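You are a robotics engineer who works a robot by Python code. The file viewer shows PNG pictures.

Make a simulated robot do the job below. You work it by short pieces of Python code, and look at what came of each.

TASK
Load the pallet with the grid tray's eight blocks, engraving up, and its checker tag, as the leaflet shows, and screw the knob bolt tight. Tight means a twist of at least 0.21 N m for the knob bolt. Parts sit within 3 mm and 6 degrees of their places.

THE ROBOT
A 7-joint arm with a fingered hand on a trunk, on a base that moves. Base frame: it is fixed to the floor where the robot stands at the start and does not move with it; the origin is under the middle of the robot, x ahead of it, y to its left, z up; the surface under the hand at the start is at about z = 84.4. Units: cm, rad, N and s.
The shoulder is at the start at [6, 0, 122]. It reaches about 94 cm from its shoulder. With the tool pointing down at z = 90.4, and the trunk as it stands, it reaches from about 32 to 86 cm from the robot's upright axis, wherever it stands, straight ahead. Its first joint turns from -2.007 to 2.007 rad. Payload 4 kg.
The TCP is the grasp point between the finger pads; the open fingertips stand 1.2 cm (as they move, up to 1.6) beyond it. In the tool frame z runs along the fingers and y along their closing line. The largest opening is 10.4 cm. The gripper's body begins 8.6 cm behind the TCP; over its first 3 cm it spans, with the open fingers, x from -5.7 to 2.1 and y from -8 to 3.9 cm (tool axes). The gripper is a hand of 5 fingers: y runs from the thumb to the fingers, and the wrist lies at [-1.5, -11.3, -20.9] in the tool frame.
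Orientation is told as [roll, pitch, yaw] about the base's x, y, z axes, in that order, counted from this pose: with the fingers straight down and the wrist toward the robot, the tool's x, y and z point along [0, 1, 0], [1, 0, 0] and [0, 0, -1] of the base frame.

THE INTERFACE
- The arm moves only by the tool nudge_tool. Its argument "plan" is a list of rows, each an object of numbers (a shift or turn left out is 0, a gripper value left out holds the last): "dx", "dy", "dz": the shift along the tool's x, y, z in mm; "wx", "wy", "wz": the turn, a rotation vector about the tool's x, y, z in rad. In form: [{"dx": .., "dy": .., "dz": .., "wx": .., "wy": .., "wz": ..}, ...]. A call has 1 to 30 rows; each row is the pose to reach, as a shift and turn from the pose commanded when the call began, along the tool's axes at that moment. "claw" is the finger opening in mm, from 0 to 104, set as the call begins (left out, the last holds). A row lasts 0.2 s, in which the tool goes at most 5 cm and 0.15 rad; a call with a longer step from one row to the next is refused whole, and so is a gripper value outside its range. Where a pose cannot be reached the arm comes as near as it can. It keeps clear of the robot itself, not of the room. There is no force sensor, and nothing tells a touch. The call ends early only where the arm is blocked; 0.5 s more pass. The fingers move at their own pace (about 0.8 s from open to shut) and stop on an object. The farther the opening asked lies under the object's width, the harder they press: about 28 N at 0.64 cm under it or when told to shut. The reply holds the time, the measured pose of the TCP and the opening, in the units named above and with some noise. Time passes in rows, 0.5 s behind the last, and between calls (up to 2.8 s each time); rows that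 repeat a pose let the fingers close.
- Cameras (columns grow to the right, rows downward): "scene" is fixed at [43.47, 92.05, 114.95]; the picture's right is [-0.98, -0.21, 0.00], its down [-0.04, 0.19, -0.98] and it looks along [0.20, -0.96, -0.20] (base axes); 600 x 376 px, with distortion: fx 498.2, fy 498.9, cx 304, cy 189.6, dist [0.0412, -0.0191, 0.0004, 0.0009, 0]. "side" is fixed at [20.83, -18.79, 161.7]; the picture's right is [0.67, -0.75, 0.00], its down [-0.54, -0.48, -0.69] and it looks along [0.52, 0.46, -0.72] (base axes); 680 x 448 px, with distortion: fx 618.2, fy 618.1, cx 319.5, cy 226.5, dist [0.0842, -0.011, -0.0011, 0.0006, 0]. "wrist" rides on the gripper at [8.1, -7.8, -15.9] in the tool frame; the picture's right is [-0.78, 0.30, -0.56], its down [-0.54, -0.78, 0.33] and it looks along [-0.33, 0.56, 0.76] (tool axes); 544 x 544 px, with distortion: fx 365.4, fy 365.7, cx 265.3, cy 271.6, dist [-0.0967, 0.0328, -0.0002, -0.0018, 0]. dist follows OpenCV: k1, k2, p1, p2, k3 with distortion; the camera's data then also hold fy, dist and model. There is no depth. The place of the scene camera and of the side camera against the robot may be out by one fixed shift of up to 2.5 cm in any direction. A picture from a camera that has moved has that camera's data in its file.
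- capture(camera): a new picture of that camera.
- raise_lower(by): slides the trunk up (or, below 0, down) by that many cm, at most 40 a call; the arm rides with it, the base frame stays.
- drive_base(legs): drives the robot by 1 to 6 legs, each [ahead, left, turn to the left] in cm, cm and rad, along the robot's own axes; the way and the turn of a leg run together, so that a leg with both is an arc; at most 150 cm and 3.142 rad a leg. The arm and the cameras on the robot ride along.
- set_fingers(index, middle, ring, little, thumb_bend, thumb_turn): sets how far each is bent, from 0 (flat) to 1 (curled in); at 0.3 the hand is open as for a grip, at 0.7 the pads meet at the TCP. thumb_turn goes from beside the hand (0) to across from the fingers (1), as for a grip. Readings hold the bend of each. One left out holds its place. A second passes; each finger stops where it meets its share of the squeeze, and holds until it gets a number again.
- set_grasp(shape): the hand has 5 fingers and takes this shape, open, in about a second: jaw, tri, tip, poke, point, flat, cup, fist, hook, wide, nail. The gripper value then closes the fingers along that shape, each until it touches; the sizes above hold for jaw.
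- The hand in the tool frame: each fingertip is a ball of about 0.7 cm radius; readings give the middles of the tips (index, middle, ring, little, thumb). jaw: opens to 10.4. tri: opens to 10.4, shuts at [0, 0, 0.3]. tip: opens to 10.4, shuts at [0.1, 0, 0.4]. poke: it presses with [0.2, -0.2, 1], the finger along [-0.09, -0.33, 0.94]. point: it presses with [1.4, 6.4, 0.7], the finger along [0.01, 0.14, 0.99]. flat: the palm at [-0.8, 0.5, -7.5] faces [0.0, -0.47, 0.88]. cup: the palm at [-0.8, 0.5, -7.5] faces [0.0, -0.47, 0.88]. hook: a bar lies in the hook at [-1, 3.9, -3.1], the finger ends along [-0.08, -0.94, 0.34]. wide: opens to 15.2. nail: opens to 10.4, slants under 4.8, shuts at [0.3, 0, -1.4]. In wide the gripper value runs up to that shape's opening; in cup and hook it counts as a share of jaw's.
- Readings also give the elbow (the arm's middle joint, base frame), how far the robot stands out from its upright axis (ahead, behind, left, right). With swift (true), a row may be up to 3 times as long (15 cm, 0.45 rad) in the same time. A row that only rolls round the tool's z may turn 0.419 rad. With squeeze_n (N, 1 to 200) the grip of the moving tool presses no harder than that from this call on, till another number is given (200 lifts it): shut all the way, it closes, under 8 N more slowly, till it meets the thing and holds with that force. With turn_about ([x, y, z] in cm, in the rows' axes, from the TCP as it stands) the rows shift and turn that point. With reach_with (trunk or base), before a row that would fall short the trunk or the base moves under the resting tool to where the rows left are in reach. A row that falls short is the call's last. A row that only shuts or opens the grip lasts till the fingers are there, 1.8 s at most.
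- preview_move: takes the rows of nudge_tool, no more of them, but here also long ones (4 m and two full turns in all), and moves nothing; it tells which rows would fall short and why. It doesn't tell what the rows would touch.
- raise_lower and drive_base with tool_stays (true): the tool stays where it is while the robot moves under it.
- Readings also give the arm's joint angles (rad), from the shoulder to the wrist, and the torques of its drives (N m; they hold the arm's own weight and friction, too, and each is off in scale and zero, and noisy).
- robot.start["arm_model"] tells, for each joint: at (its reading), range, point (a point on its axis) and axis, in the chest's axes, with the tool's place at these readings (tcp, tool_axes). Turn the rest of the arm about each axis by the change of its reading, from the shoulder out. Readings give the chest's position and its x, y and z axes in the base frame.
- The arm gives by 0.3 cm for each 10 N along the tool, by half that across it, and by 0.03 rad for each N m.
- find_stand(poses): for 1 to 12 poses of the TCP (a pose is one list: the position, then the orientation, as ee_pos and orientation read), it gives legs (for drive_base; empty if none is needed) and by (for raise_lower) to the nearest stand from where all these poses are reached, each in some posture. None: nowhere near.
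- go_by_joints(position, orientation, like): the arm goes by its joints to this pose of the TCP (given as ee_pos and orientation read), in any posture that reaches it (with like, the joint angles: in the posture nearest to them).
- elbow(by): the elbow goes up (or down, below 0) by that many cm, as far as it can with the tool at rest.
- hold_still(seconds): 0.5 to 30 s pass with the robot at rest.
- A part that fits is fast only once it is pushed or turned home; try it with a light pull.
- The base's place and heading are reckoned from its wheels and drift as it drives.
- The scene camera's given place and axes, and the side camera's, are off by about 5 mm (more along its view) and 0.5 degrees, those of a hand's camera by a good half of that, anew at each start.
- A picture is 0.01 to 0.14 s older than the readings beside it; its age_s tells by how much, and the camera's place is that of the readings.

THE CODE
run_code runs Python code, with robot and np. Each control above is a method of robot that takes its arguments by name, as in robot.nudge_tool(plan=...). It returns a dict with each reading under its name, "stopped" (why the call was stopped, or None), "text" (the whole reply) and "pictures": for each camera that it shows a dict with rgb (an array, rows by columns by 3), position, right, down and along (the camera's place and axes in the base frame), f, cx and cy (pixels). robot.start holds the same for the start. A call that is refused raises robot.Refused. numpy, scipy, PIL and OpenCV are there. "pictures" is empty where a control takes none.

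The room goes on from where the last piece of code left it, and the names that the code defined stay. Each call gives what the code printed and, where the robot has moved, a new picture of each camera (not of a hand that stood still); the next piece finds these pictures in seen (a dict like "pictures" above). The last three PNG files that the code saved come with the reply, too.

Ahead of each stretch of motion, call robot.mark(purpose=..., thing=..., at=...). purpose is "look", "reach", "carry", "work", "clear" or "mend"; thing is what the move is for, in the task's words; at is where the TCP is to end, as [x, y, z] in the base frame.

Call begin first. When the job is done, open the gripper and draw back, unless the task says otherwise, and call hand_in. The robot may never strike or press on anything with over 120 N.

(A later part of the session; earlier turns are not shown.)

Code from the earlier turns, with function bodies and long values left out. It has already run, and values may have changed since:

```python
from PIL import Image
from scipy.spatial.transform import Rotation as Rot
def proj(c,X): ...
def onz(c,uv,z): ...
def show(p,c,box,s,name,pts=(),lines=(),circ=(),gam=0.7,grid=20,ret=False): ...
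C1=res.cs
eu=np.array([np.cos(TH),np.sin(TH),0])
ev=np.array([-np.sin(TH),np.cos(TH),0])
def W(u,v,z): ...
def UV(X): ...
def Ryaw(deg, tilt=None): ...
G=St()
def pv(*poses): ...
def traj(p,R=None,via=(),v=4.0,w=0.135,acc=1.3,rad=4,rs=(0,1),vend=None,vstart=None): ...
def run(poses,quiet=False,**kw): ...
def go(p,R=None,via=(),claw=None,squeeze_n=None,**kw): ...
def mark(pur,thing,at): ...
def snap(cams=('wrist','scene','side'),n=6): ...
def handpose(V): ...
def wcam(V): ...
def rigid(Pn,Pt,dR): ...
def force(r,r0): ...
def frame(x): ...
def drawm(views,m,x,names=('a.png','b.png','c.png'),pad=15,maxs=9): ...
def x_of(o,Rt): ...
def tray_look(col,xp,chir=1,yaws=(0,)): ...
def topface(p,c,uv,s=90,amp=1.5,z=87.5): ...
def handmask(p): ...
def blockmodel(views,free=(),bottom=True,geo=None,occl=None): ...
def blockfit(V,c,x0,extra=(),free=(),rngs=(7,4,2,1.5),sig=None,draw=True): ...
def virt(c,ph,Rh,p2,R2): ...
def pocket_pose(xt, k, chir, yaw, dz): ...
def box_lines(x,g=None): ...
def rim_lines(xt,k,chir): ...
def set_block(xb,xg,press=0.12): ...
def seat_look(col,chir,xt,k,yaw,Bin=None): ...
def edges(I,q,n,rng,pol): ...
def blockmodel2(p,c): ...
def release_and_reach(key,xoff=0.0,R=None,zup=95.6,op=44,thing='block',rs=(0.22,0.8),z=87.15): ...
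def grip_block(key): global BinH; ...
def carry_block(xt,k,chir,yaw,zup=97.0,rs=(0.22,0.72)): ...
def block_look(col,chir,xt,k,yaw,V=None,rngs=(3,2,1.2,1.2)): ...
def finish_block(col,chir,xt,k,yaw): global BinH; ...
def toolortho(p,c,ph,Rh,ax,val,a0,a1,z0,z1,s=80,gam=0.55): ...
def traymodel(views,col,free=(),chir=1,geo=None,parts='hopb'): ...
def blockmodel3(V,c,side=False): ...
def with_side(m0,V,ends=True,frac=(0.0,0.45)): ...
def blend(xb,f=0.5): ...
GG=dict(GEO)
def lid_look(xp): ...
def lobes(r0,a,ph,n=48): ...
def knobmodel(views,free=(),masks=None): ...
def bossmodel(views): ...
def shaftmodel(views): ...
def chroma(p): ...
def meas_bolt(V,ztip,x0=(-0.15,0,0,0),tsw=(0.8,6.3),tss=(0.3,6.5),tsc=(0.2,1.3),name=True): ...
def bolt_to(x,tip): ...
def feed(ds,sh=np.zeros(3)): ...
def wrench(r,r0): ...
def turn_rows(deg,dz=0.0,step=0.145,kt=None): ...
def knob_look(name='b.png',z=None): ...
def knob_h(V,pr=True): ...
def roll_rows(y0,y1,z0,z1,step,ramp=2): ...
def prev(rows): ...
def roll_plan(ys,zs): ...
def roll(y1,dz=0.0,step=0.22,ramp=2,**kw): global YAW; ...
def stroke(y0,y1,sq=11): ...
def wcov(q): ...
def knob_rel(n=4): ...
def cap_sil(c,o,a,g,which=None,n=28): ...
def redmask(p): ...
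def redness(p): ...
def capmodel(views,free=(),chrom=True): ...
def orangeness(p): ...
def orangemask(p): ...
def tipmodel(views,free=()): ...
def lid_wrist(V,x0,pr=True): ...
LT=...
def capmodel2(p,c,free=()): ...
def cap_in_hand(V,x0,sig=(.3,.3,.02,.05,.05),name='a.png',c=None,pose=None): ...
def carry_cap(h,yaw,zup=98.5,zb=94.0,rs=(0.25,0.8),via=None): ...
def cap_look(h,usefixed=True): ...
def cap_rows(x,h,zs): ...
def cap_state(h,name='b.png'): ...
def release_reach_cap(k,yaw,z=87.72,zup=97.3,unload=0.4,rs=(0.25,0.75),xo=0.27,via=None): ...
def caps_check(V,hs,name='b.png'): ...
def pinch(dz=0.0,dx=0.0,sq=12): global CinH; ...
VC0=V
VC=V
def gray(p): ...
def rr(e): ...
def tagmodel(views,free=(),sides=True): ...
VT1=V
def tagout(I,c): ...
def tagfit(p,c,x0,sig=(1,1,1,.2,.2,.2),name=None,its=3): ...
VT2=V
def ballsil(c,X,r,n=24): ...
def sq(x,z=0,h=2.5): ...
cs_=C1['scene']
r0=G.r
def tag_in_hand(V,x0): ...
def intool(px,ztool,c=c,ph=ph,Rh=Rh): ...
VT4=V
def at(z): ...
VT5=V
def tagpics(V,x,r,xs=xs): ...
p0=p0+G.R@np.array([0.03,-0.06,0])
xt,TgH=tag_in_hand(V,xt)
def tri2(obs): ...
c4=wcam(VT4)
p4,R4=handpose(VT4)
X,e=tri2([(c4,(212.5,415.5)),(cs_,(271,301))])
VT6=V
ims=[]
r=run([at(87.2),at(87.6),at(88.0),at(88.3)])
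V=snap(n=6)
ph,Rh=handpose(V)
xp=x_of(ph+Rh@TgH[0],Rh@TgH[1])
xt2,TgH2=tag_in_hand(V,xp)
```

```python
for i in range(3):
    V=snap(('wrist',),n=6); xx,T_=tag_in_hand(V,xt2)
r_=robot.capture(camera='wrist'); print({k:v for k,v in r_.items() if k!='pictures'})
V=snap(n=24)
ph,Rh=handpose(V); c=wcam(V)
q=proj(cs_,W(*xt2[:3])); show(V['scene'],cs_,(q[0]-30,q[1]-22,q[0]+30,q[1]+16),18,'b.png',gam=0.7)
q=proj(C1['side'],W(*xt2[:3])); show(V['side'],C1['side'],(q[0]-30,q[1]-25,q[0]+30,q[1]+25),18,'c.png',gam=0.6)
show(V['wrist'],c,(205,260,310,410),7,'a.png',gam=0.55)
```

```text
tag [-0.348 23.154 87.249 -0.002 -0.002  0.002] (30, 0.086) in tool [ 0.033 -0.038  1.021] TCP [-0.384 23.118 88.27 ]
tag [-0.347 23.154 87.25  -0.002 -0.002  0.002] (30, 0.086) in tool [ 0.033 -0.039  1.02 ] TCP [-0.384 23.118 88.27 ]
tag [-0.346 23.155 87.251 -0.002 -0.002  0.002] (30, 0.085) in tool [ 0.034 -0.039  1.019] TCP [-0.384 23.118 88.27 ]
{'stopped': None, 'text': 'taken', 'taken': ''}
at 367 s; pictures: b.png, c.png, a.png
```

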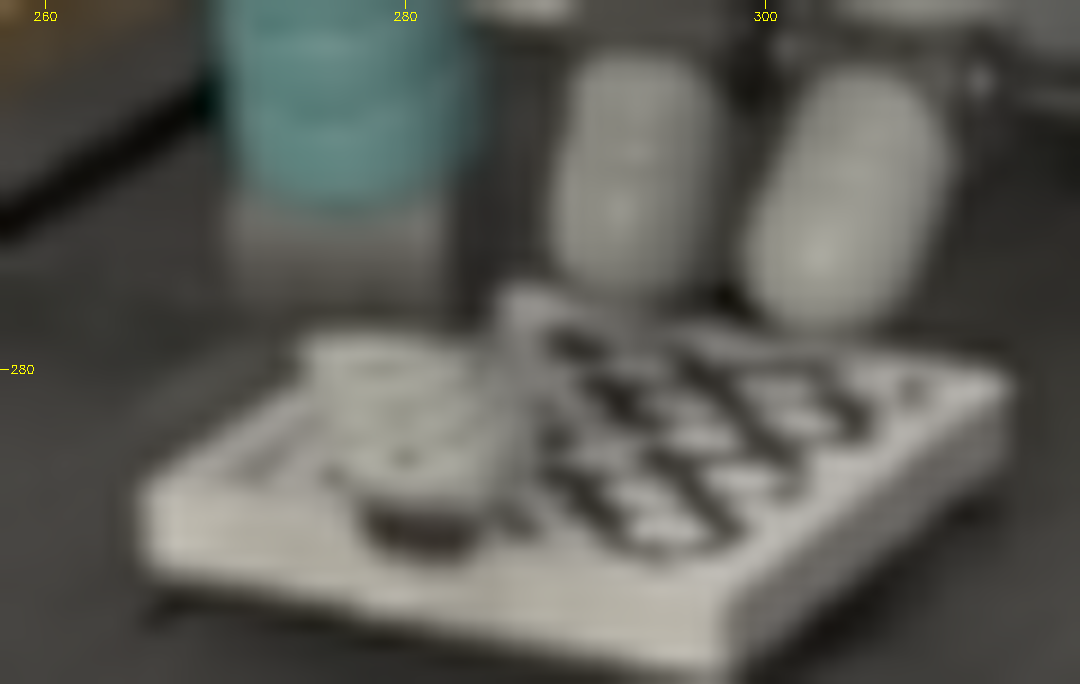

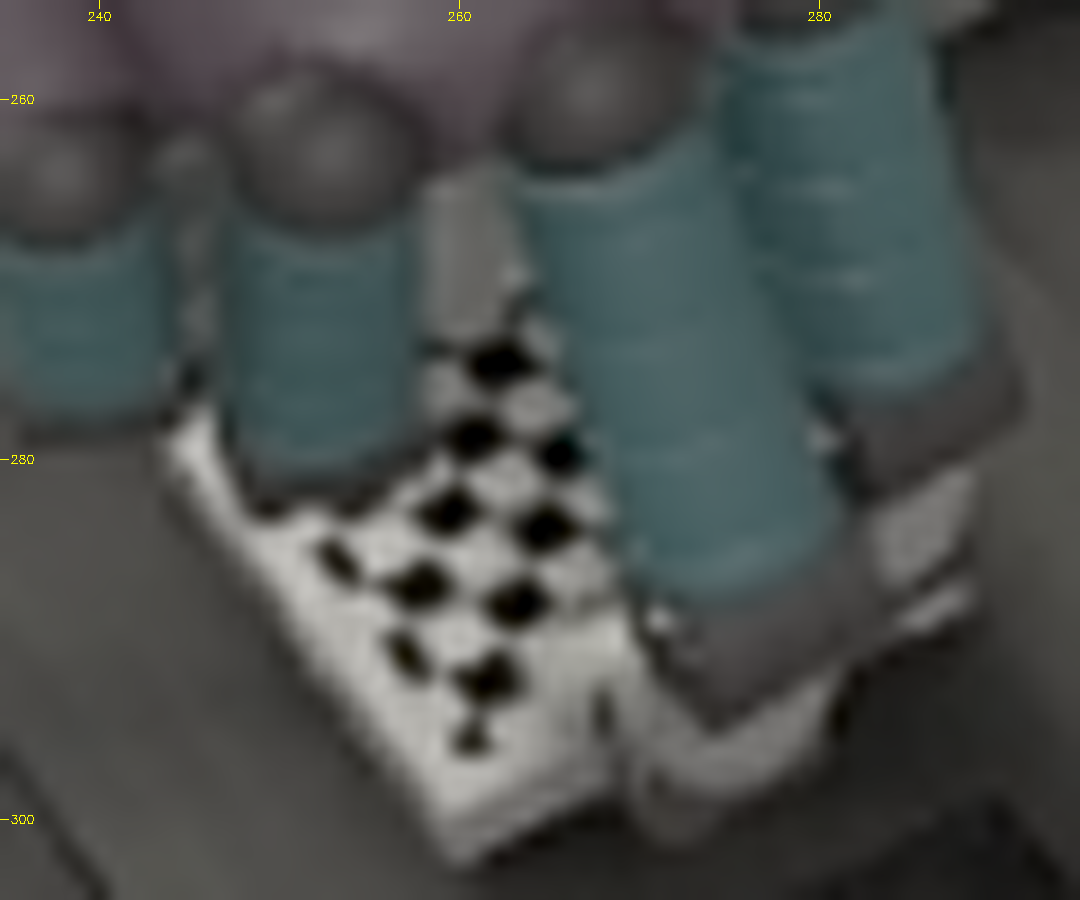

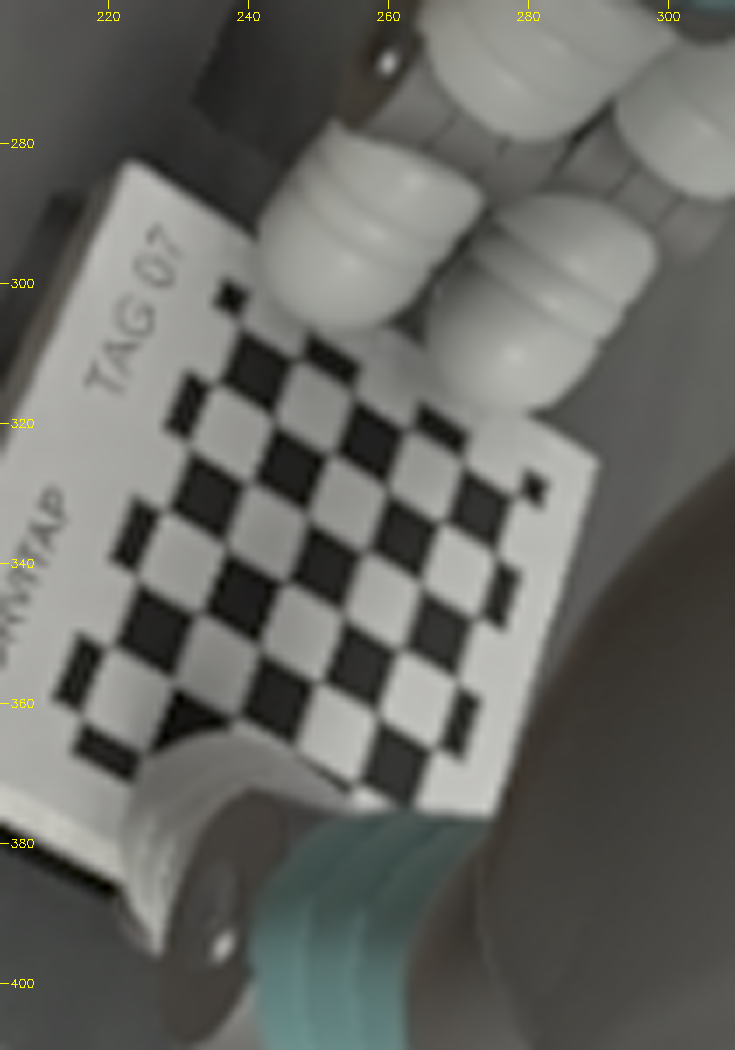

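```python
r=robot.hold_still(seconds=1.5); G.r=r; print(r['fingertips'],r['width'])
V=snap(('wrist',),n=8); xx,T_=tag_in_hand(V,xt2)
```

```text
[[0.84, 2.51, 0.27], [-0.88, 2.77, 0.5], [-2.57, -0.41, -6.59], [-3.76, -0.52, -6.98], [0.0, -2.31, 0.29]] 3.68
tag [-0.341 23.134 87.264 -0.002 -0.003  0.002] (30, 0.084) in tool [ 0.035 -0.04   1.017] TCP [-0.379 23.097 88.281]
at 368 s; pictures: scene, wrist, side
```

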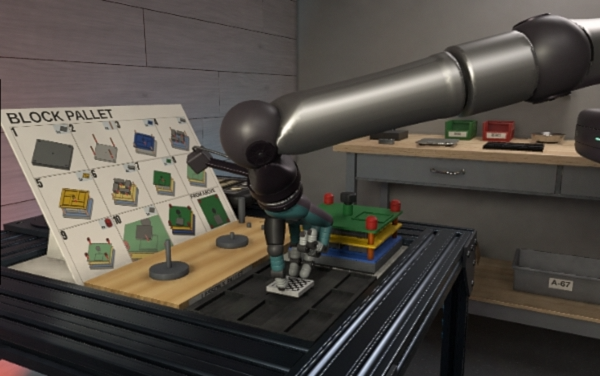

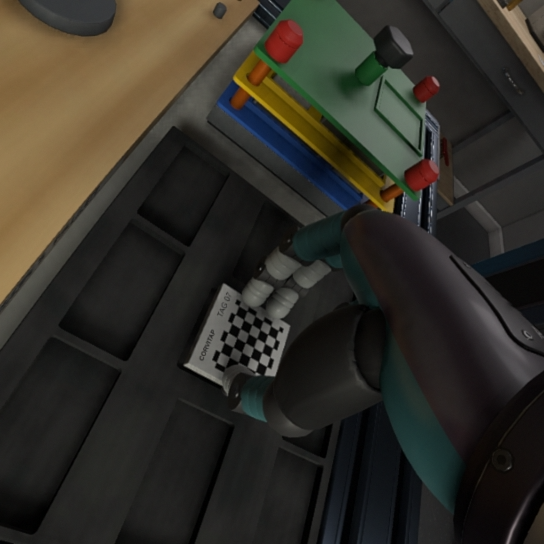

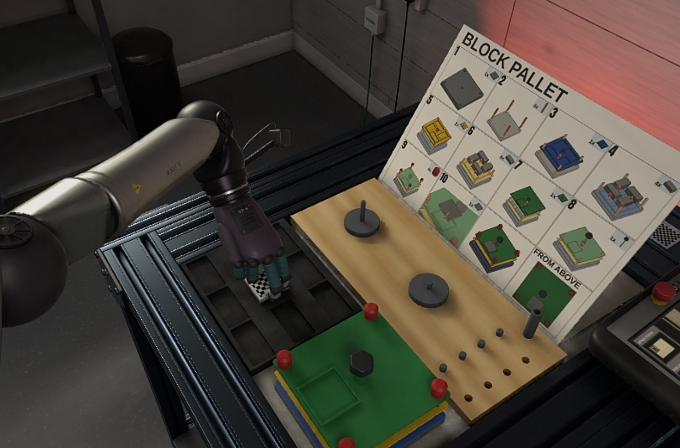

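```python
TgH=T_
o_,R_=frame(LT); Fc=o_+R_@np.array([GG['fu'],0.02,0]); xF=np.r_[UV(Fc),-0.011,0,0]; print(xF)
def tag_hand(zb):
    x=xF.copy(); x[2]=zb+0.6; o,R=frame(x); Rh=R@TgH[1].T; return o-Rh@TgH[0],Rh
p,R=tag_hand(92.95); p=p+0.1*ev+0.02*eu; print(UV(p),Rot.from_matrix(G.R.T@R).as_rotvec())
mark('carry','checker tag',p-[0,0,0.95])
via=[G.p+[0,0,2.0],W(-4.0,15.0,96.8),W(-4.9,8,96.8),W(-4.85,1.0,96.8)]
T=traj(p,R,via=via,rad=2.0,v=2.8,acc=0.6); print(len(T))
for a,_ in T: print(np.round(UV(a),1),end=' ')
r=run(T); print(r['fingertips'])
def tag_look(V=None,fr=True):
    global TgH
    V=snap(n=10) if V is None else V
    cv_,ph,Rh,m,xl=lid_wrist(V,LT); drawm([(V['wrist'],m(xl)[0][1],0)],m,xl,names=('a.png',),maxs=3)
    xp=x_of(ph+Rh@TgH[0],Rh@TgH[1]); x=tagfit(V['wrist'],cv_,xp); o,R=frame(x)
    print('tag',x,tagfit.info,'in tool',Rh.T@(o-ph),'off frame',x-xF-[0,0,0.6,0,0,0])
    L=[sq(x),sq(x,-0.6),sq(xF,0.35,2.6),sq(xF,0.35,2.9)]
    q=proj(cv_,W(*x[:3])); show(V['wrist'],cv_,(q[0]-85,q[1]-85,q[0]+70,q[1]+85),6,'c.png',gam=0.6,lines=L)
    q=proj(cs_,W(*x[:3])); show(V['scene'],cs_,(q[0]-32,q[1]-18,q[0]+32,q[1]+16),16,'b.png',gam=0.6)
    return V,x,cv_
V,xg,cv_=tag_look()
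```

```text
[-4.754  0.112 91.967 -0.011  0.     0.   ]
[-4.77   0.173 94.567] [-0.001  0.001  0.006]
16
[-0.4 23.2 88.8] [-0.4 23.1 89.9] [-0.8 22.2 91.1] [-1.5 20.6 92.4] [-2.4 18.7 93.9] [-3.2 16.7 95.4] [-4.  14.5 96.6] [-4.4 11.9 96.8] [-4.7  9.3 96.8] [-4.9  6.7 96.8] [-4.9  4.5 96.8] [-4.9  2.6 96.8] [-4.8  1.2 96.5] [-4.8  0.6 95.6] [-4.8  0.3 94.9] [-4.8  0.2 94.6] t 371.8 cmd [-4.77   0.173 94.567] err(uvz) [ 0.001 -0.134  0.034] rot [-0.004 -0.005  0.003] w 3.67 
[[0.74, 2.43, 0.28], [-0.87, 2.8, 0.4], [-2.57, -0.41, -6.59], [-3.76, -0.52, -6.98], [0.0, -2.31, 0.29]]
lid seen [ 0.082  0.043 92.015 -0.005  0.001 -0.   ] (0.09, 35, 104)
tag [-4.834  0.066 93.413 -0.018  0.137  0.005] (27, 0.088) in tool [ 0.045 -0.004  1.136] off frame [-0.08  -0.046  0.846 -0.007  0.137  0.005]
at 372 s; pictures: scene, wrist, side, a.png, c.png, b.png
```

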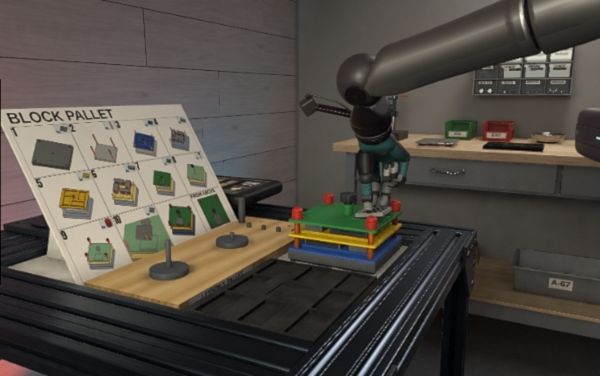

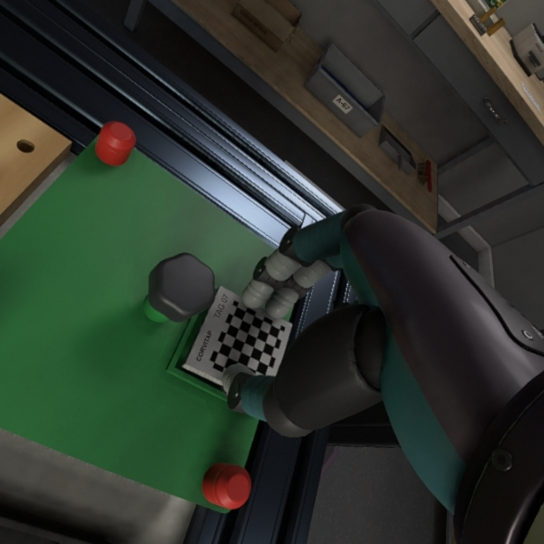

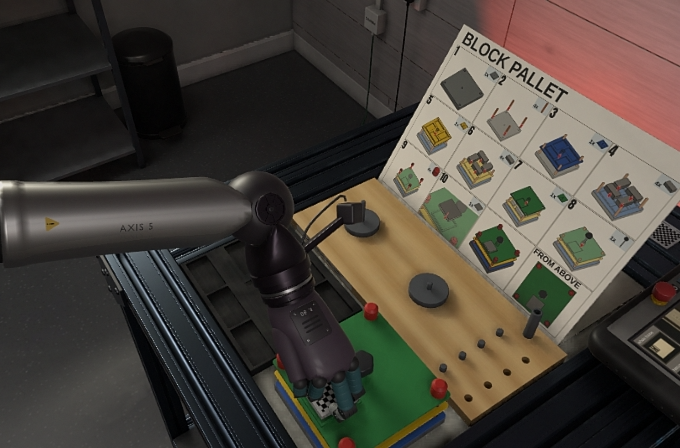

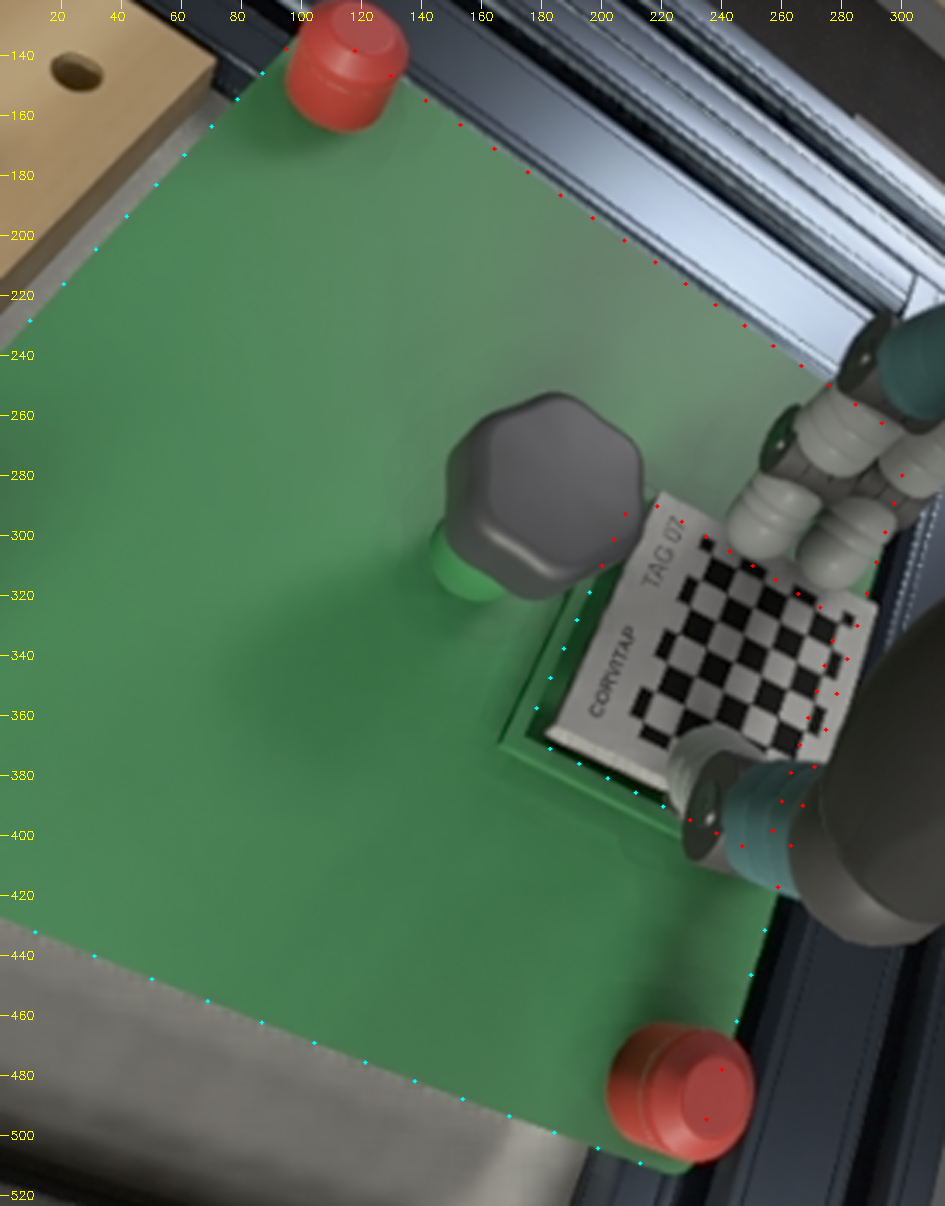

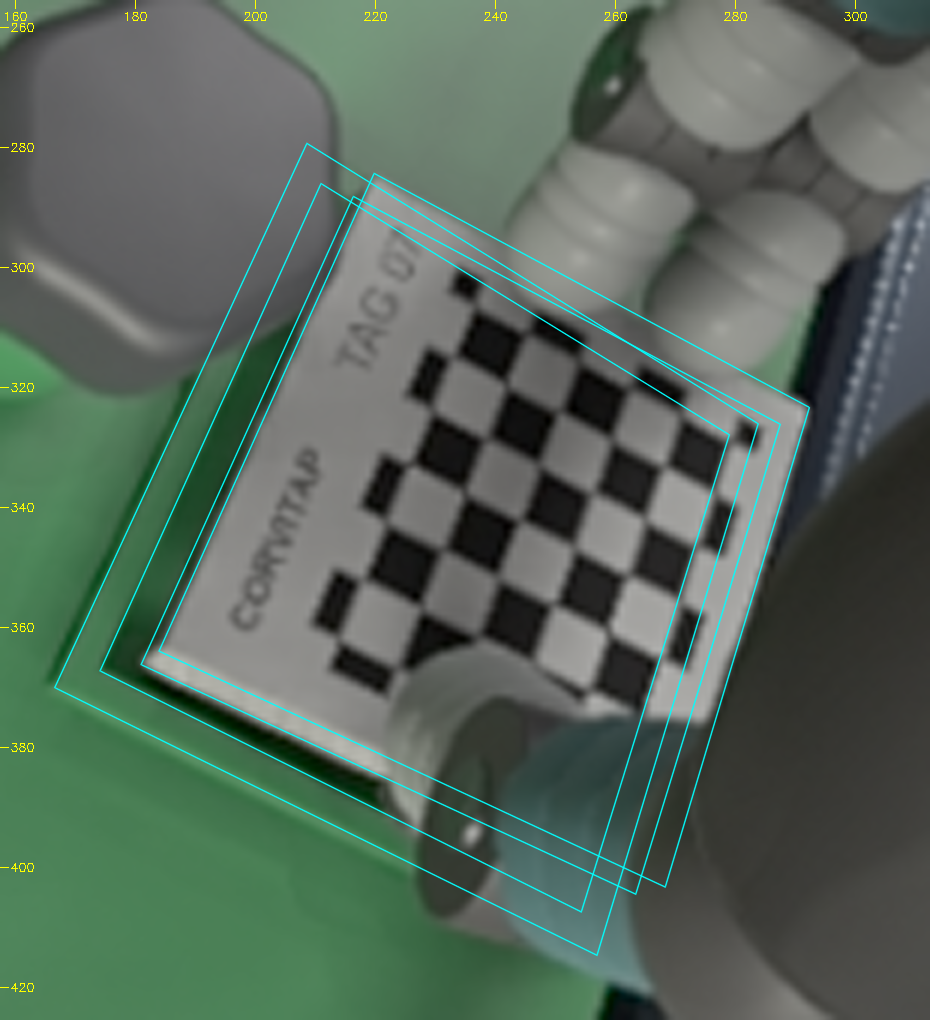

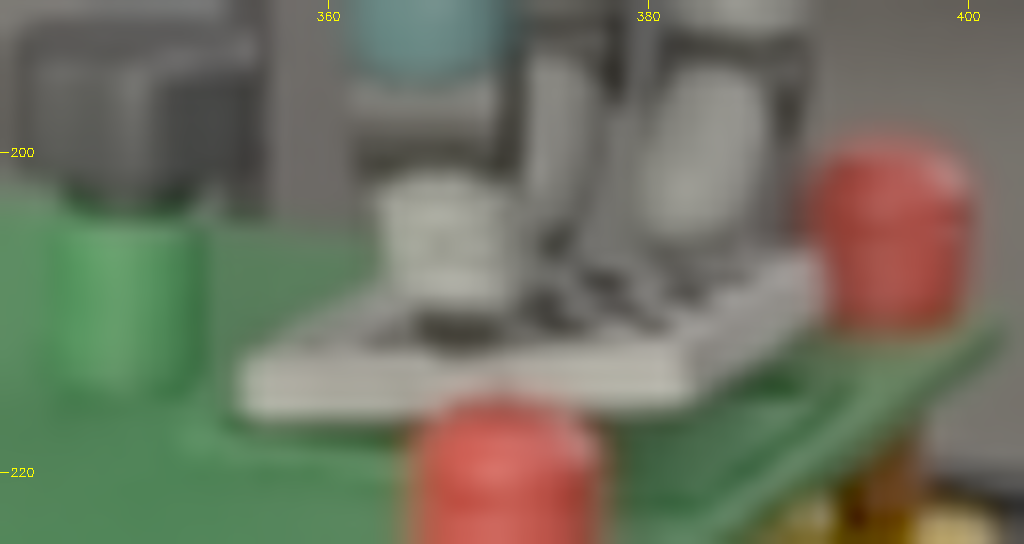

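```python
def tag_rows(x,targets):
    o,R=frame(x); out=[]
    for t in targets:
        o2,R2=frame(t); out.append(rigid(o,o2,R2@R.T))
    return out
def ph_of(V): return lid_wrist(V,LT,pr=False)[1:3]
xt_=xF+[0.03,0.02,0,0,0.02,0]; xt_[2]=92.52+0.6
rows=tag_rows(xg,[xg+(xt_-xg)*s for s in (0.2,0.55,0.85,1.0)])
print(pv(*rows))
r=run(rows); print(r['fingertips'])
ph,Rh=ph_of(V); o,R=frame(xg); TgH=(Rh.T@(o-ph),Rh.T@R)
V,xg,cv_=tag_look()
```

```text
every row is in reach
t 372.9 cmd [-4.796  0.233 94.274] err(uvz) [-0.12  -0.029  0.086] rot [ 0.001 -0.001 -0.003] w 3.67 
[[0.74, 2.43, 0.28], [-0.87, 2.8, 0.4], [-2.57, -0.41, -6.59], [-3.76, -0.52, -6.98], [0.0, -2.31, 0.29]]
lid seen [-0.062  0.148 92.134 -0.009  0.002  0.   ] (0.11, 44, 104)
tag [-4.71   0.114 93.061 -0.013  0.027 -0.004] (29, 0.092) in tool [ 0.046 -0.005  1.136] off frame [ 0.044  0.003  0.493 -0.002  0.027 -0.004]
at 373 s; pictures: scene, wrist, side, a.png, c.png, b.png
```

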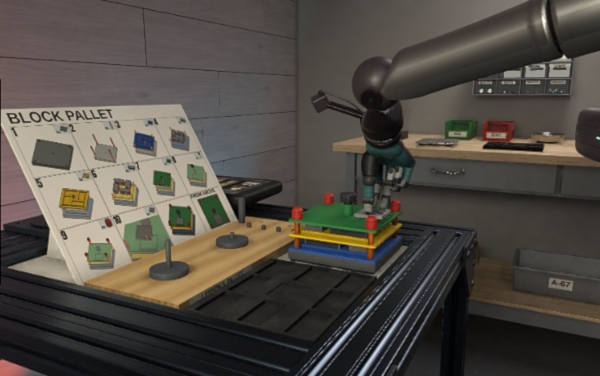

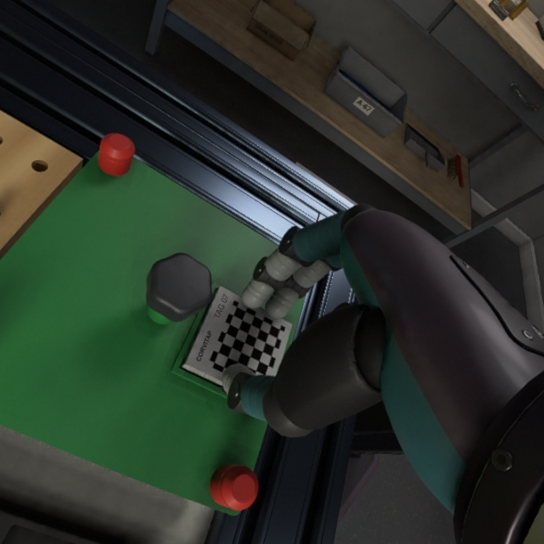

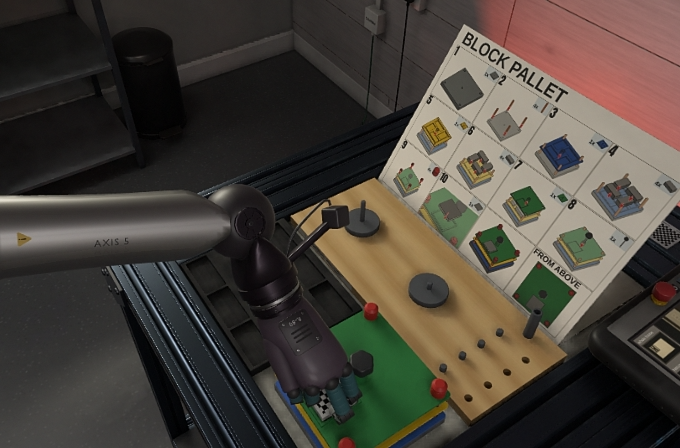

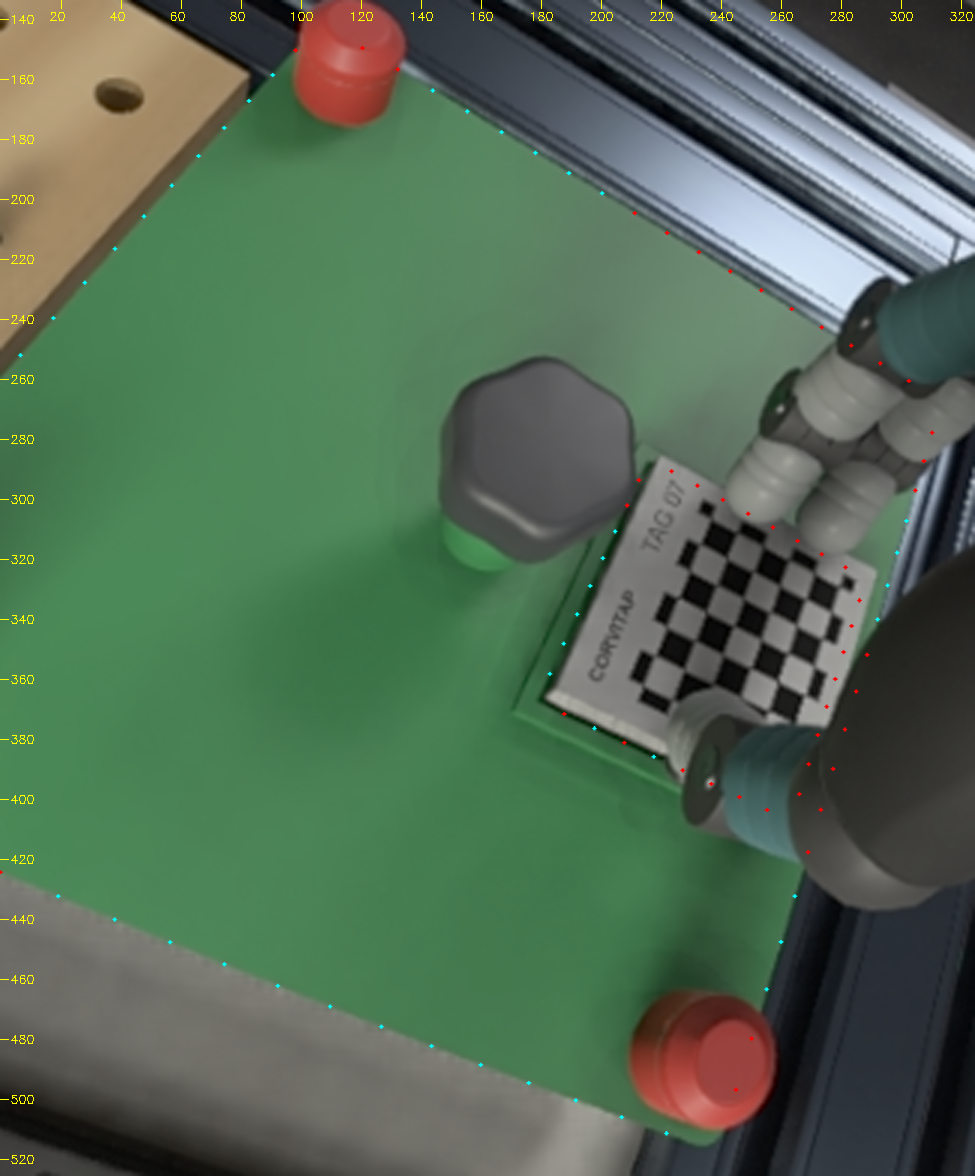

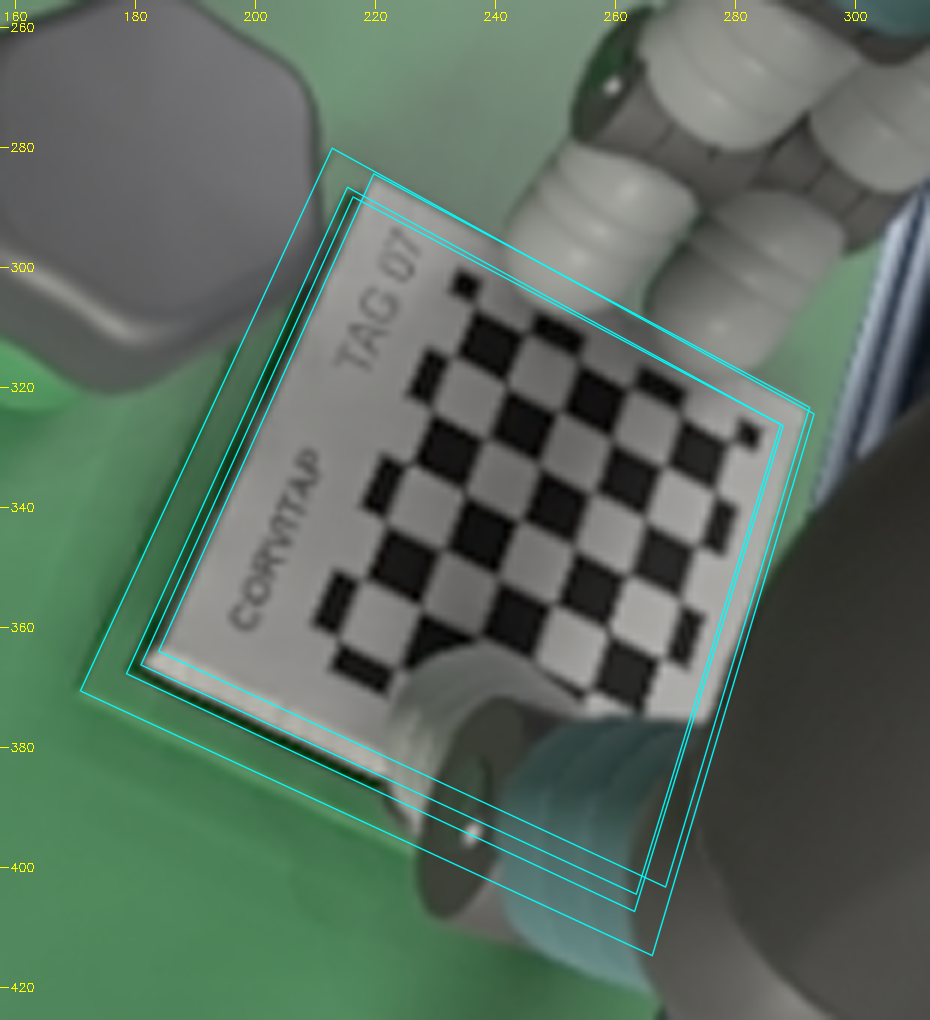

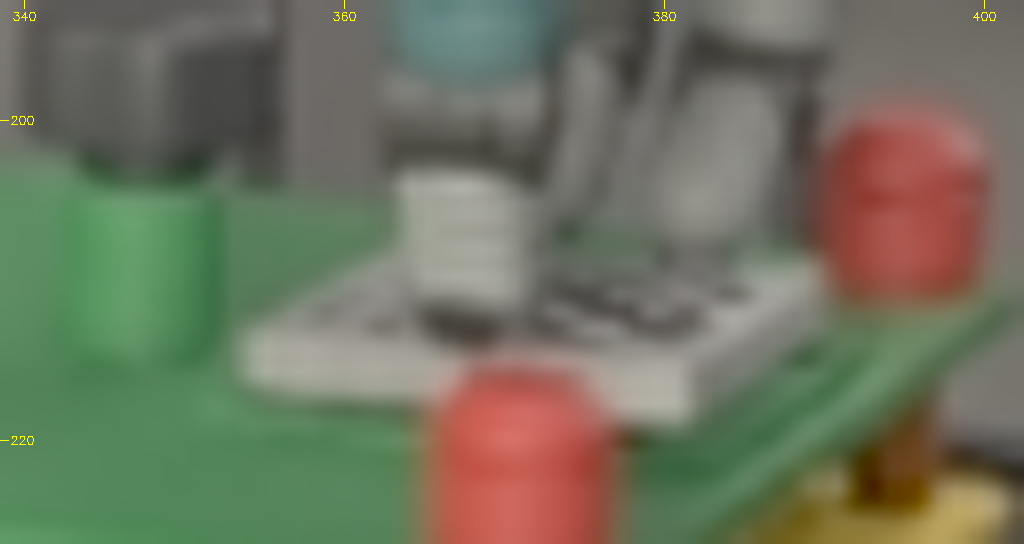

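```python
r0=G.r
t0=xF+[0.02,0.01,0.6,0,0.01,0]
rows=tag_rows(xg,[t0+[0,0,d,0,0,0] for d in (0.36,0.2,0.04,-0.1)])
r=run(rows); print(r['fingertips'],force(r,r0)[0])
V,xg,cv_=tag_look()
```

```text
t 373.9 cmd [-4.841  0.245 93.678] err(uvz) [-0.121 -0.096  0.125] rot [ 0.    -0.003  0.004] w 3.68 
[[0.74, 2.43, 0.28], [-0.88, 2.73, 0.43], [-2.57, -0.41, -6.59], [-3.76, -0.52, -6.98], [0.0, -2.31, 0.29]] [ 1.426 -0.886 -4.866]
lid seen [-0.048  0.064 92.011 -0.007 -0.     0.   ] (0.08, 37, 104)
tag [-4.743  0.179 92.686 -0.007 -0.004  0.004] (29, 0.081) in tool [ 0.055 -0.031  1.092] off frame [ 0.011  0.068  0.119  0.004 -0.004  0.004]
at 374 s; pictures: scene, wrist, side, a.png, c.png, b.png
```

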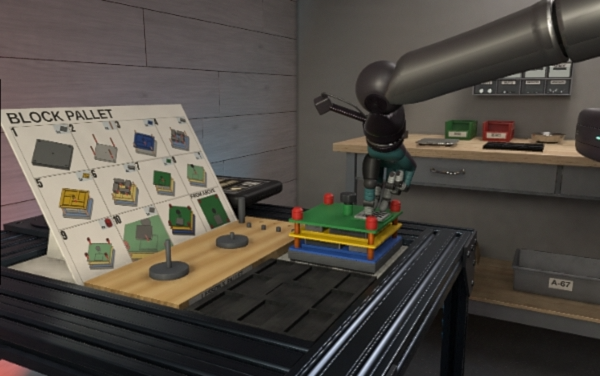

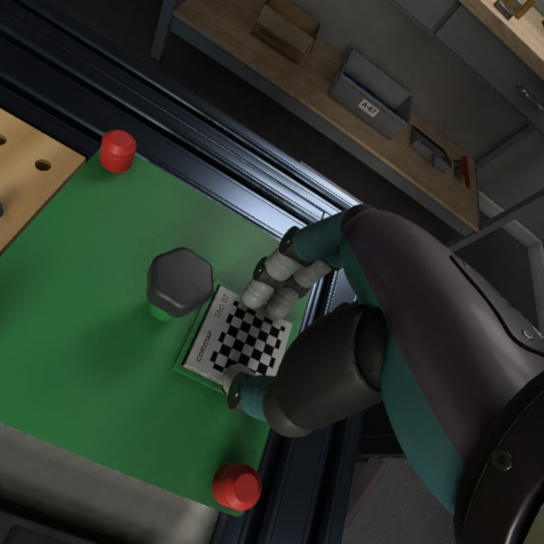

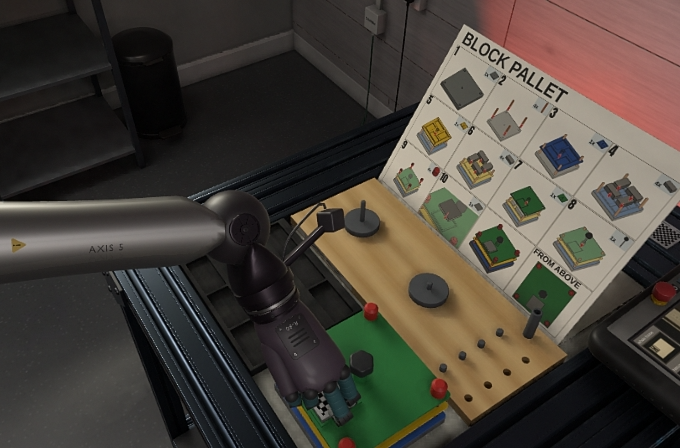

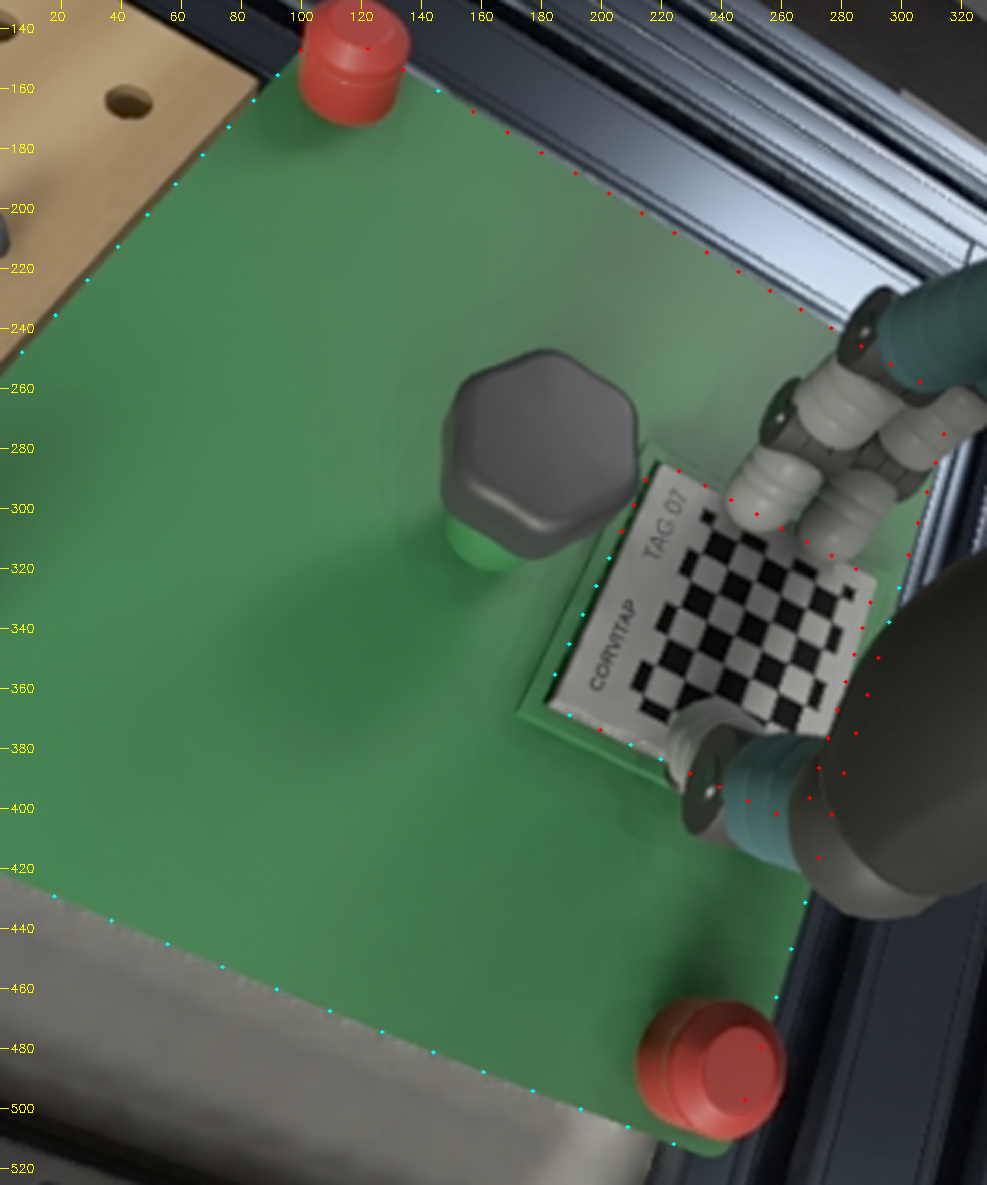

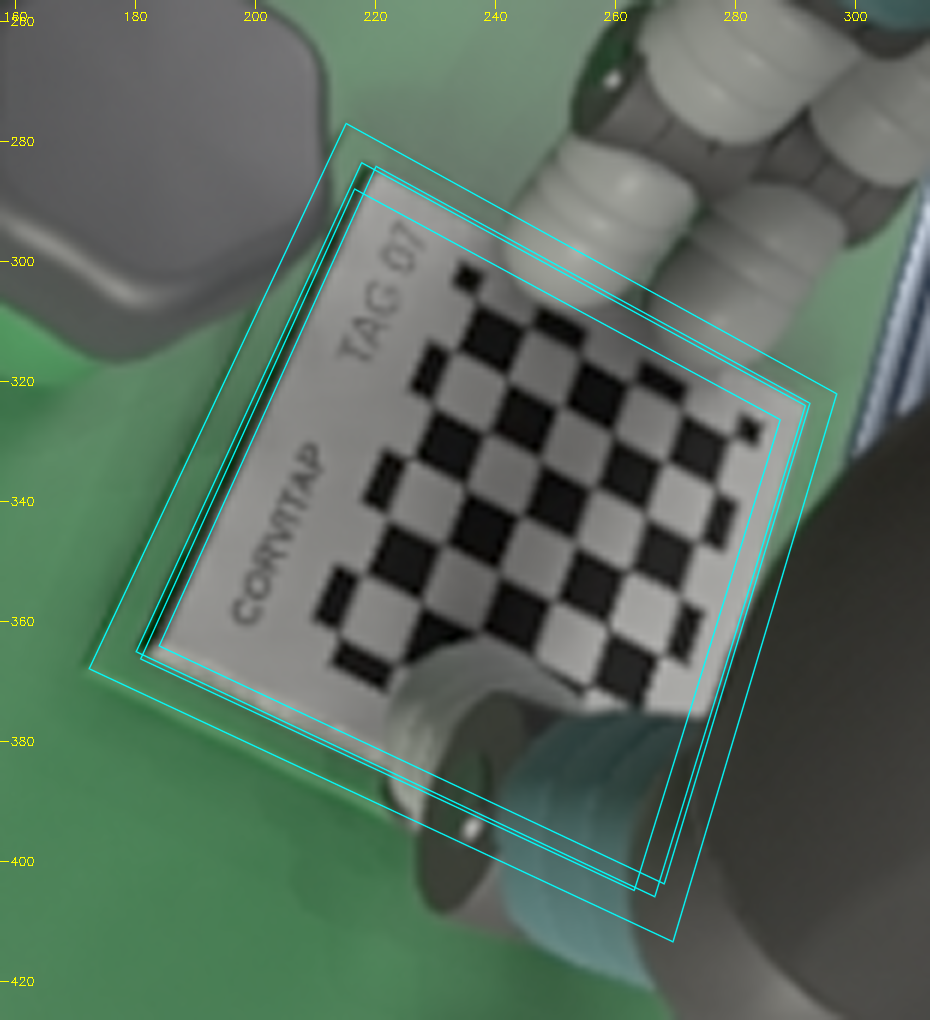

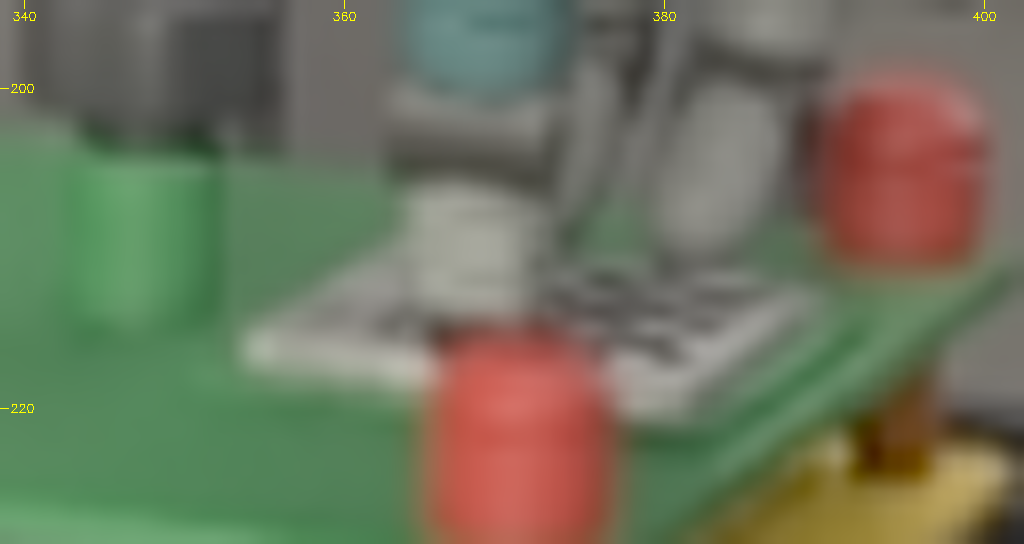

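```python
pe=W(-10.5,4.0,106.0); Re=Ryaw(-80)
print(pv((G.p+[0,0,5],G.R),(pe,Re)))
mark('clear','checker tag',pe)
r=run([(G.p+[0,0,0.15],G.R),(G.p+[0,0,0.35],G.R)],claw=54)
r=go(pe,Re,via=[G.p+[0,0,5.0]],rad=3,rs=(0.3,1),v=3.2,acc=0.9,claw=60); print(r['fingertips'])
V=snap(n=20); VF=V
cv_,ph,Rh,m,xl=lid_wrist(V,LT)
x=tagfit(V['wrist'],cv_,xF+[0,0.04,0.7,0,0,0]); print('tag',x,tagfit.info,'off frame',x-xF-[0,0,0.6,0,0,0])
caps_check(V,'ABCD','b.png')
q=proj(cv_,W(0,0,92)); show(V['wrist'],cv_,(max(q[0]-150,0),max(q[1]-150,0),q[0]+150,min(q[1]+150,543)),4,'a.png',gam=0.7,grid=0)
q=proj(C1['side'],W(0,0,92)); show(V['side'],C1['side'],(q[0]-100,q[1]-90,q[0]+100,447),6,'c.png',gam=0.7,grid=0)
```

```text
every row is in reach
t 374.9 cmd [-4.841  0.245 94.028] err(uvz) [ 0.052 -0.136 -0.024] rot [ 0.004 -0.004  0.004] w 5.33 
t 377.2 cmd [-10.5   4.  106. ] err(uvz) [-0.043 -0.23  -0.016] rot [-0.004 -0.004 -0.004] w 5.95 
[[0.9, 3.72, 0.33], [-0.8, 3.68, 0.38], [-2.55, -0.71, -5.55], [-3.57, -0.88, -6.2], [-0.09, -3.65, 0.35]]
lid seen [ 0.068 -0.067 92.185 -0.005 -0.003  0.001] (0.13, 55, 104)
tag [-4.76   0.389 93.056 -0.012 -0.004 -0.001] (40, 0.193) off frame [-0.006  0.278  0.489 -0.001 -0.004 -0.001]
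A [ 6.751  6.773 92.079 -0.024  0.001] (0.19, 55, 72) off [-0.069  0.023]
B [-6.846  6.717 91.941 -0.003 -0.012] (0.22, 27, 72) off [-0.026 -0.133]
C [ 6.754 -6.831 92.051 -0.021  0.002] (0.1, 59, 72) off [0.034 0.019]
D [-6.888 -6.723 91.995 -0.014 -0.013] (0.08, 35, 72) off [0.002 0.037]
at 377 s; pictures: scene, wrist, side, b.png, a.png, c.png
```

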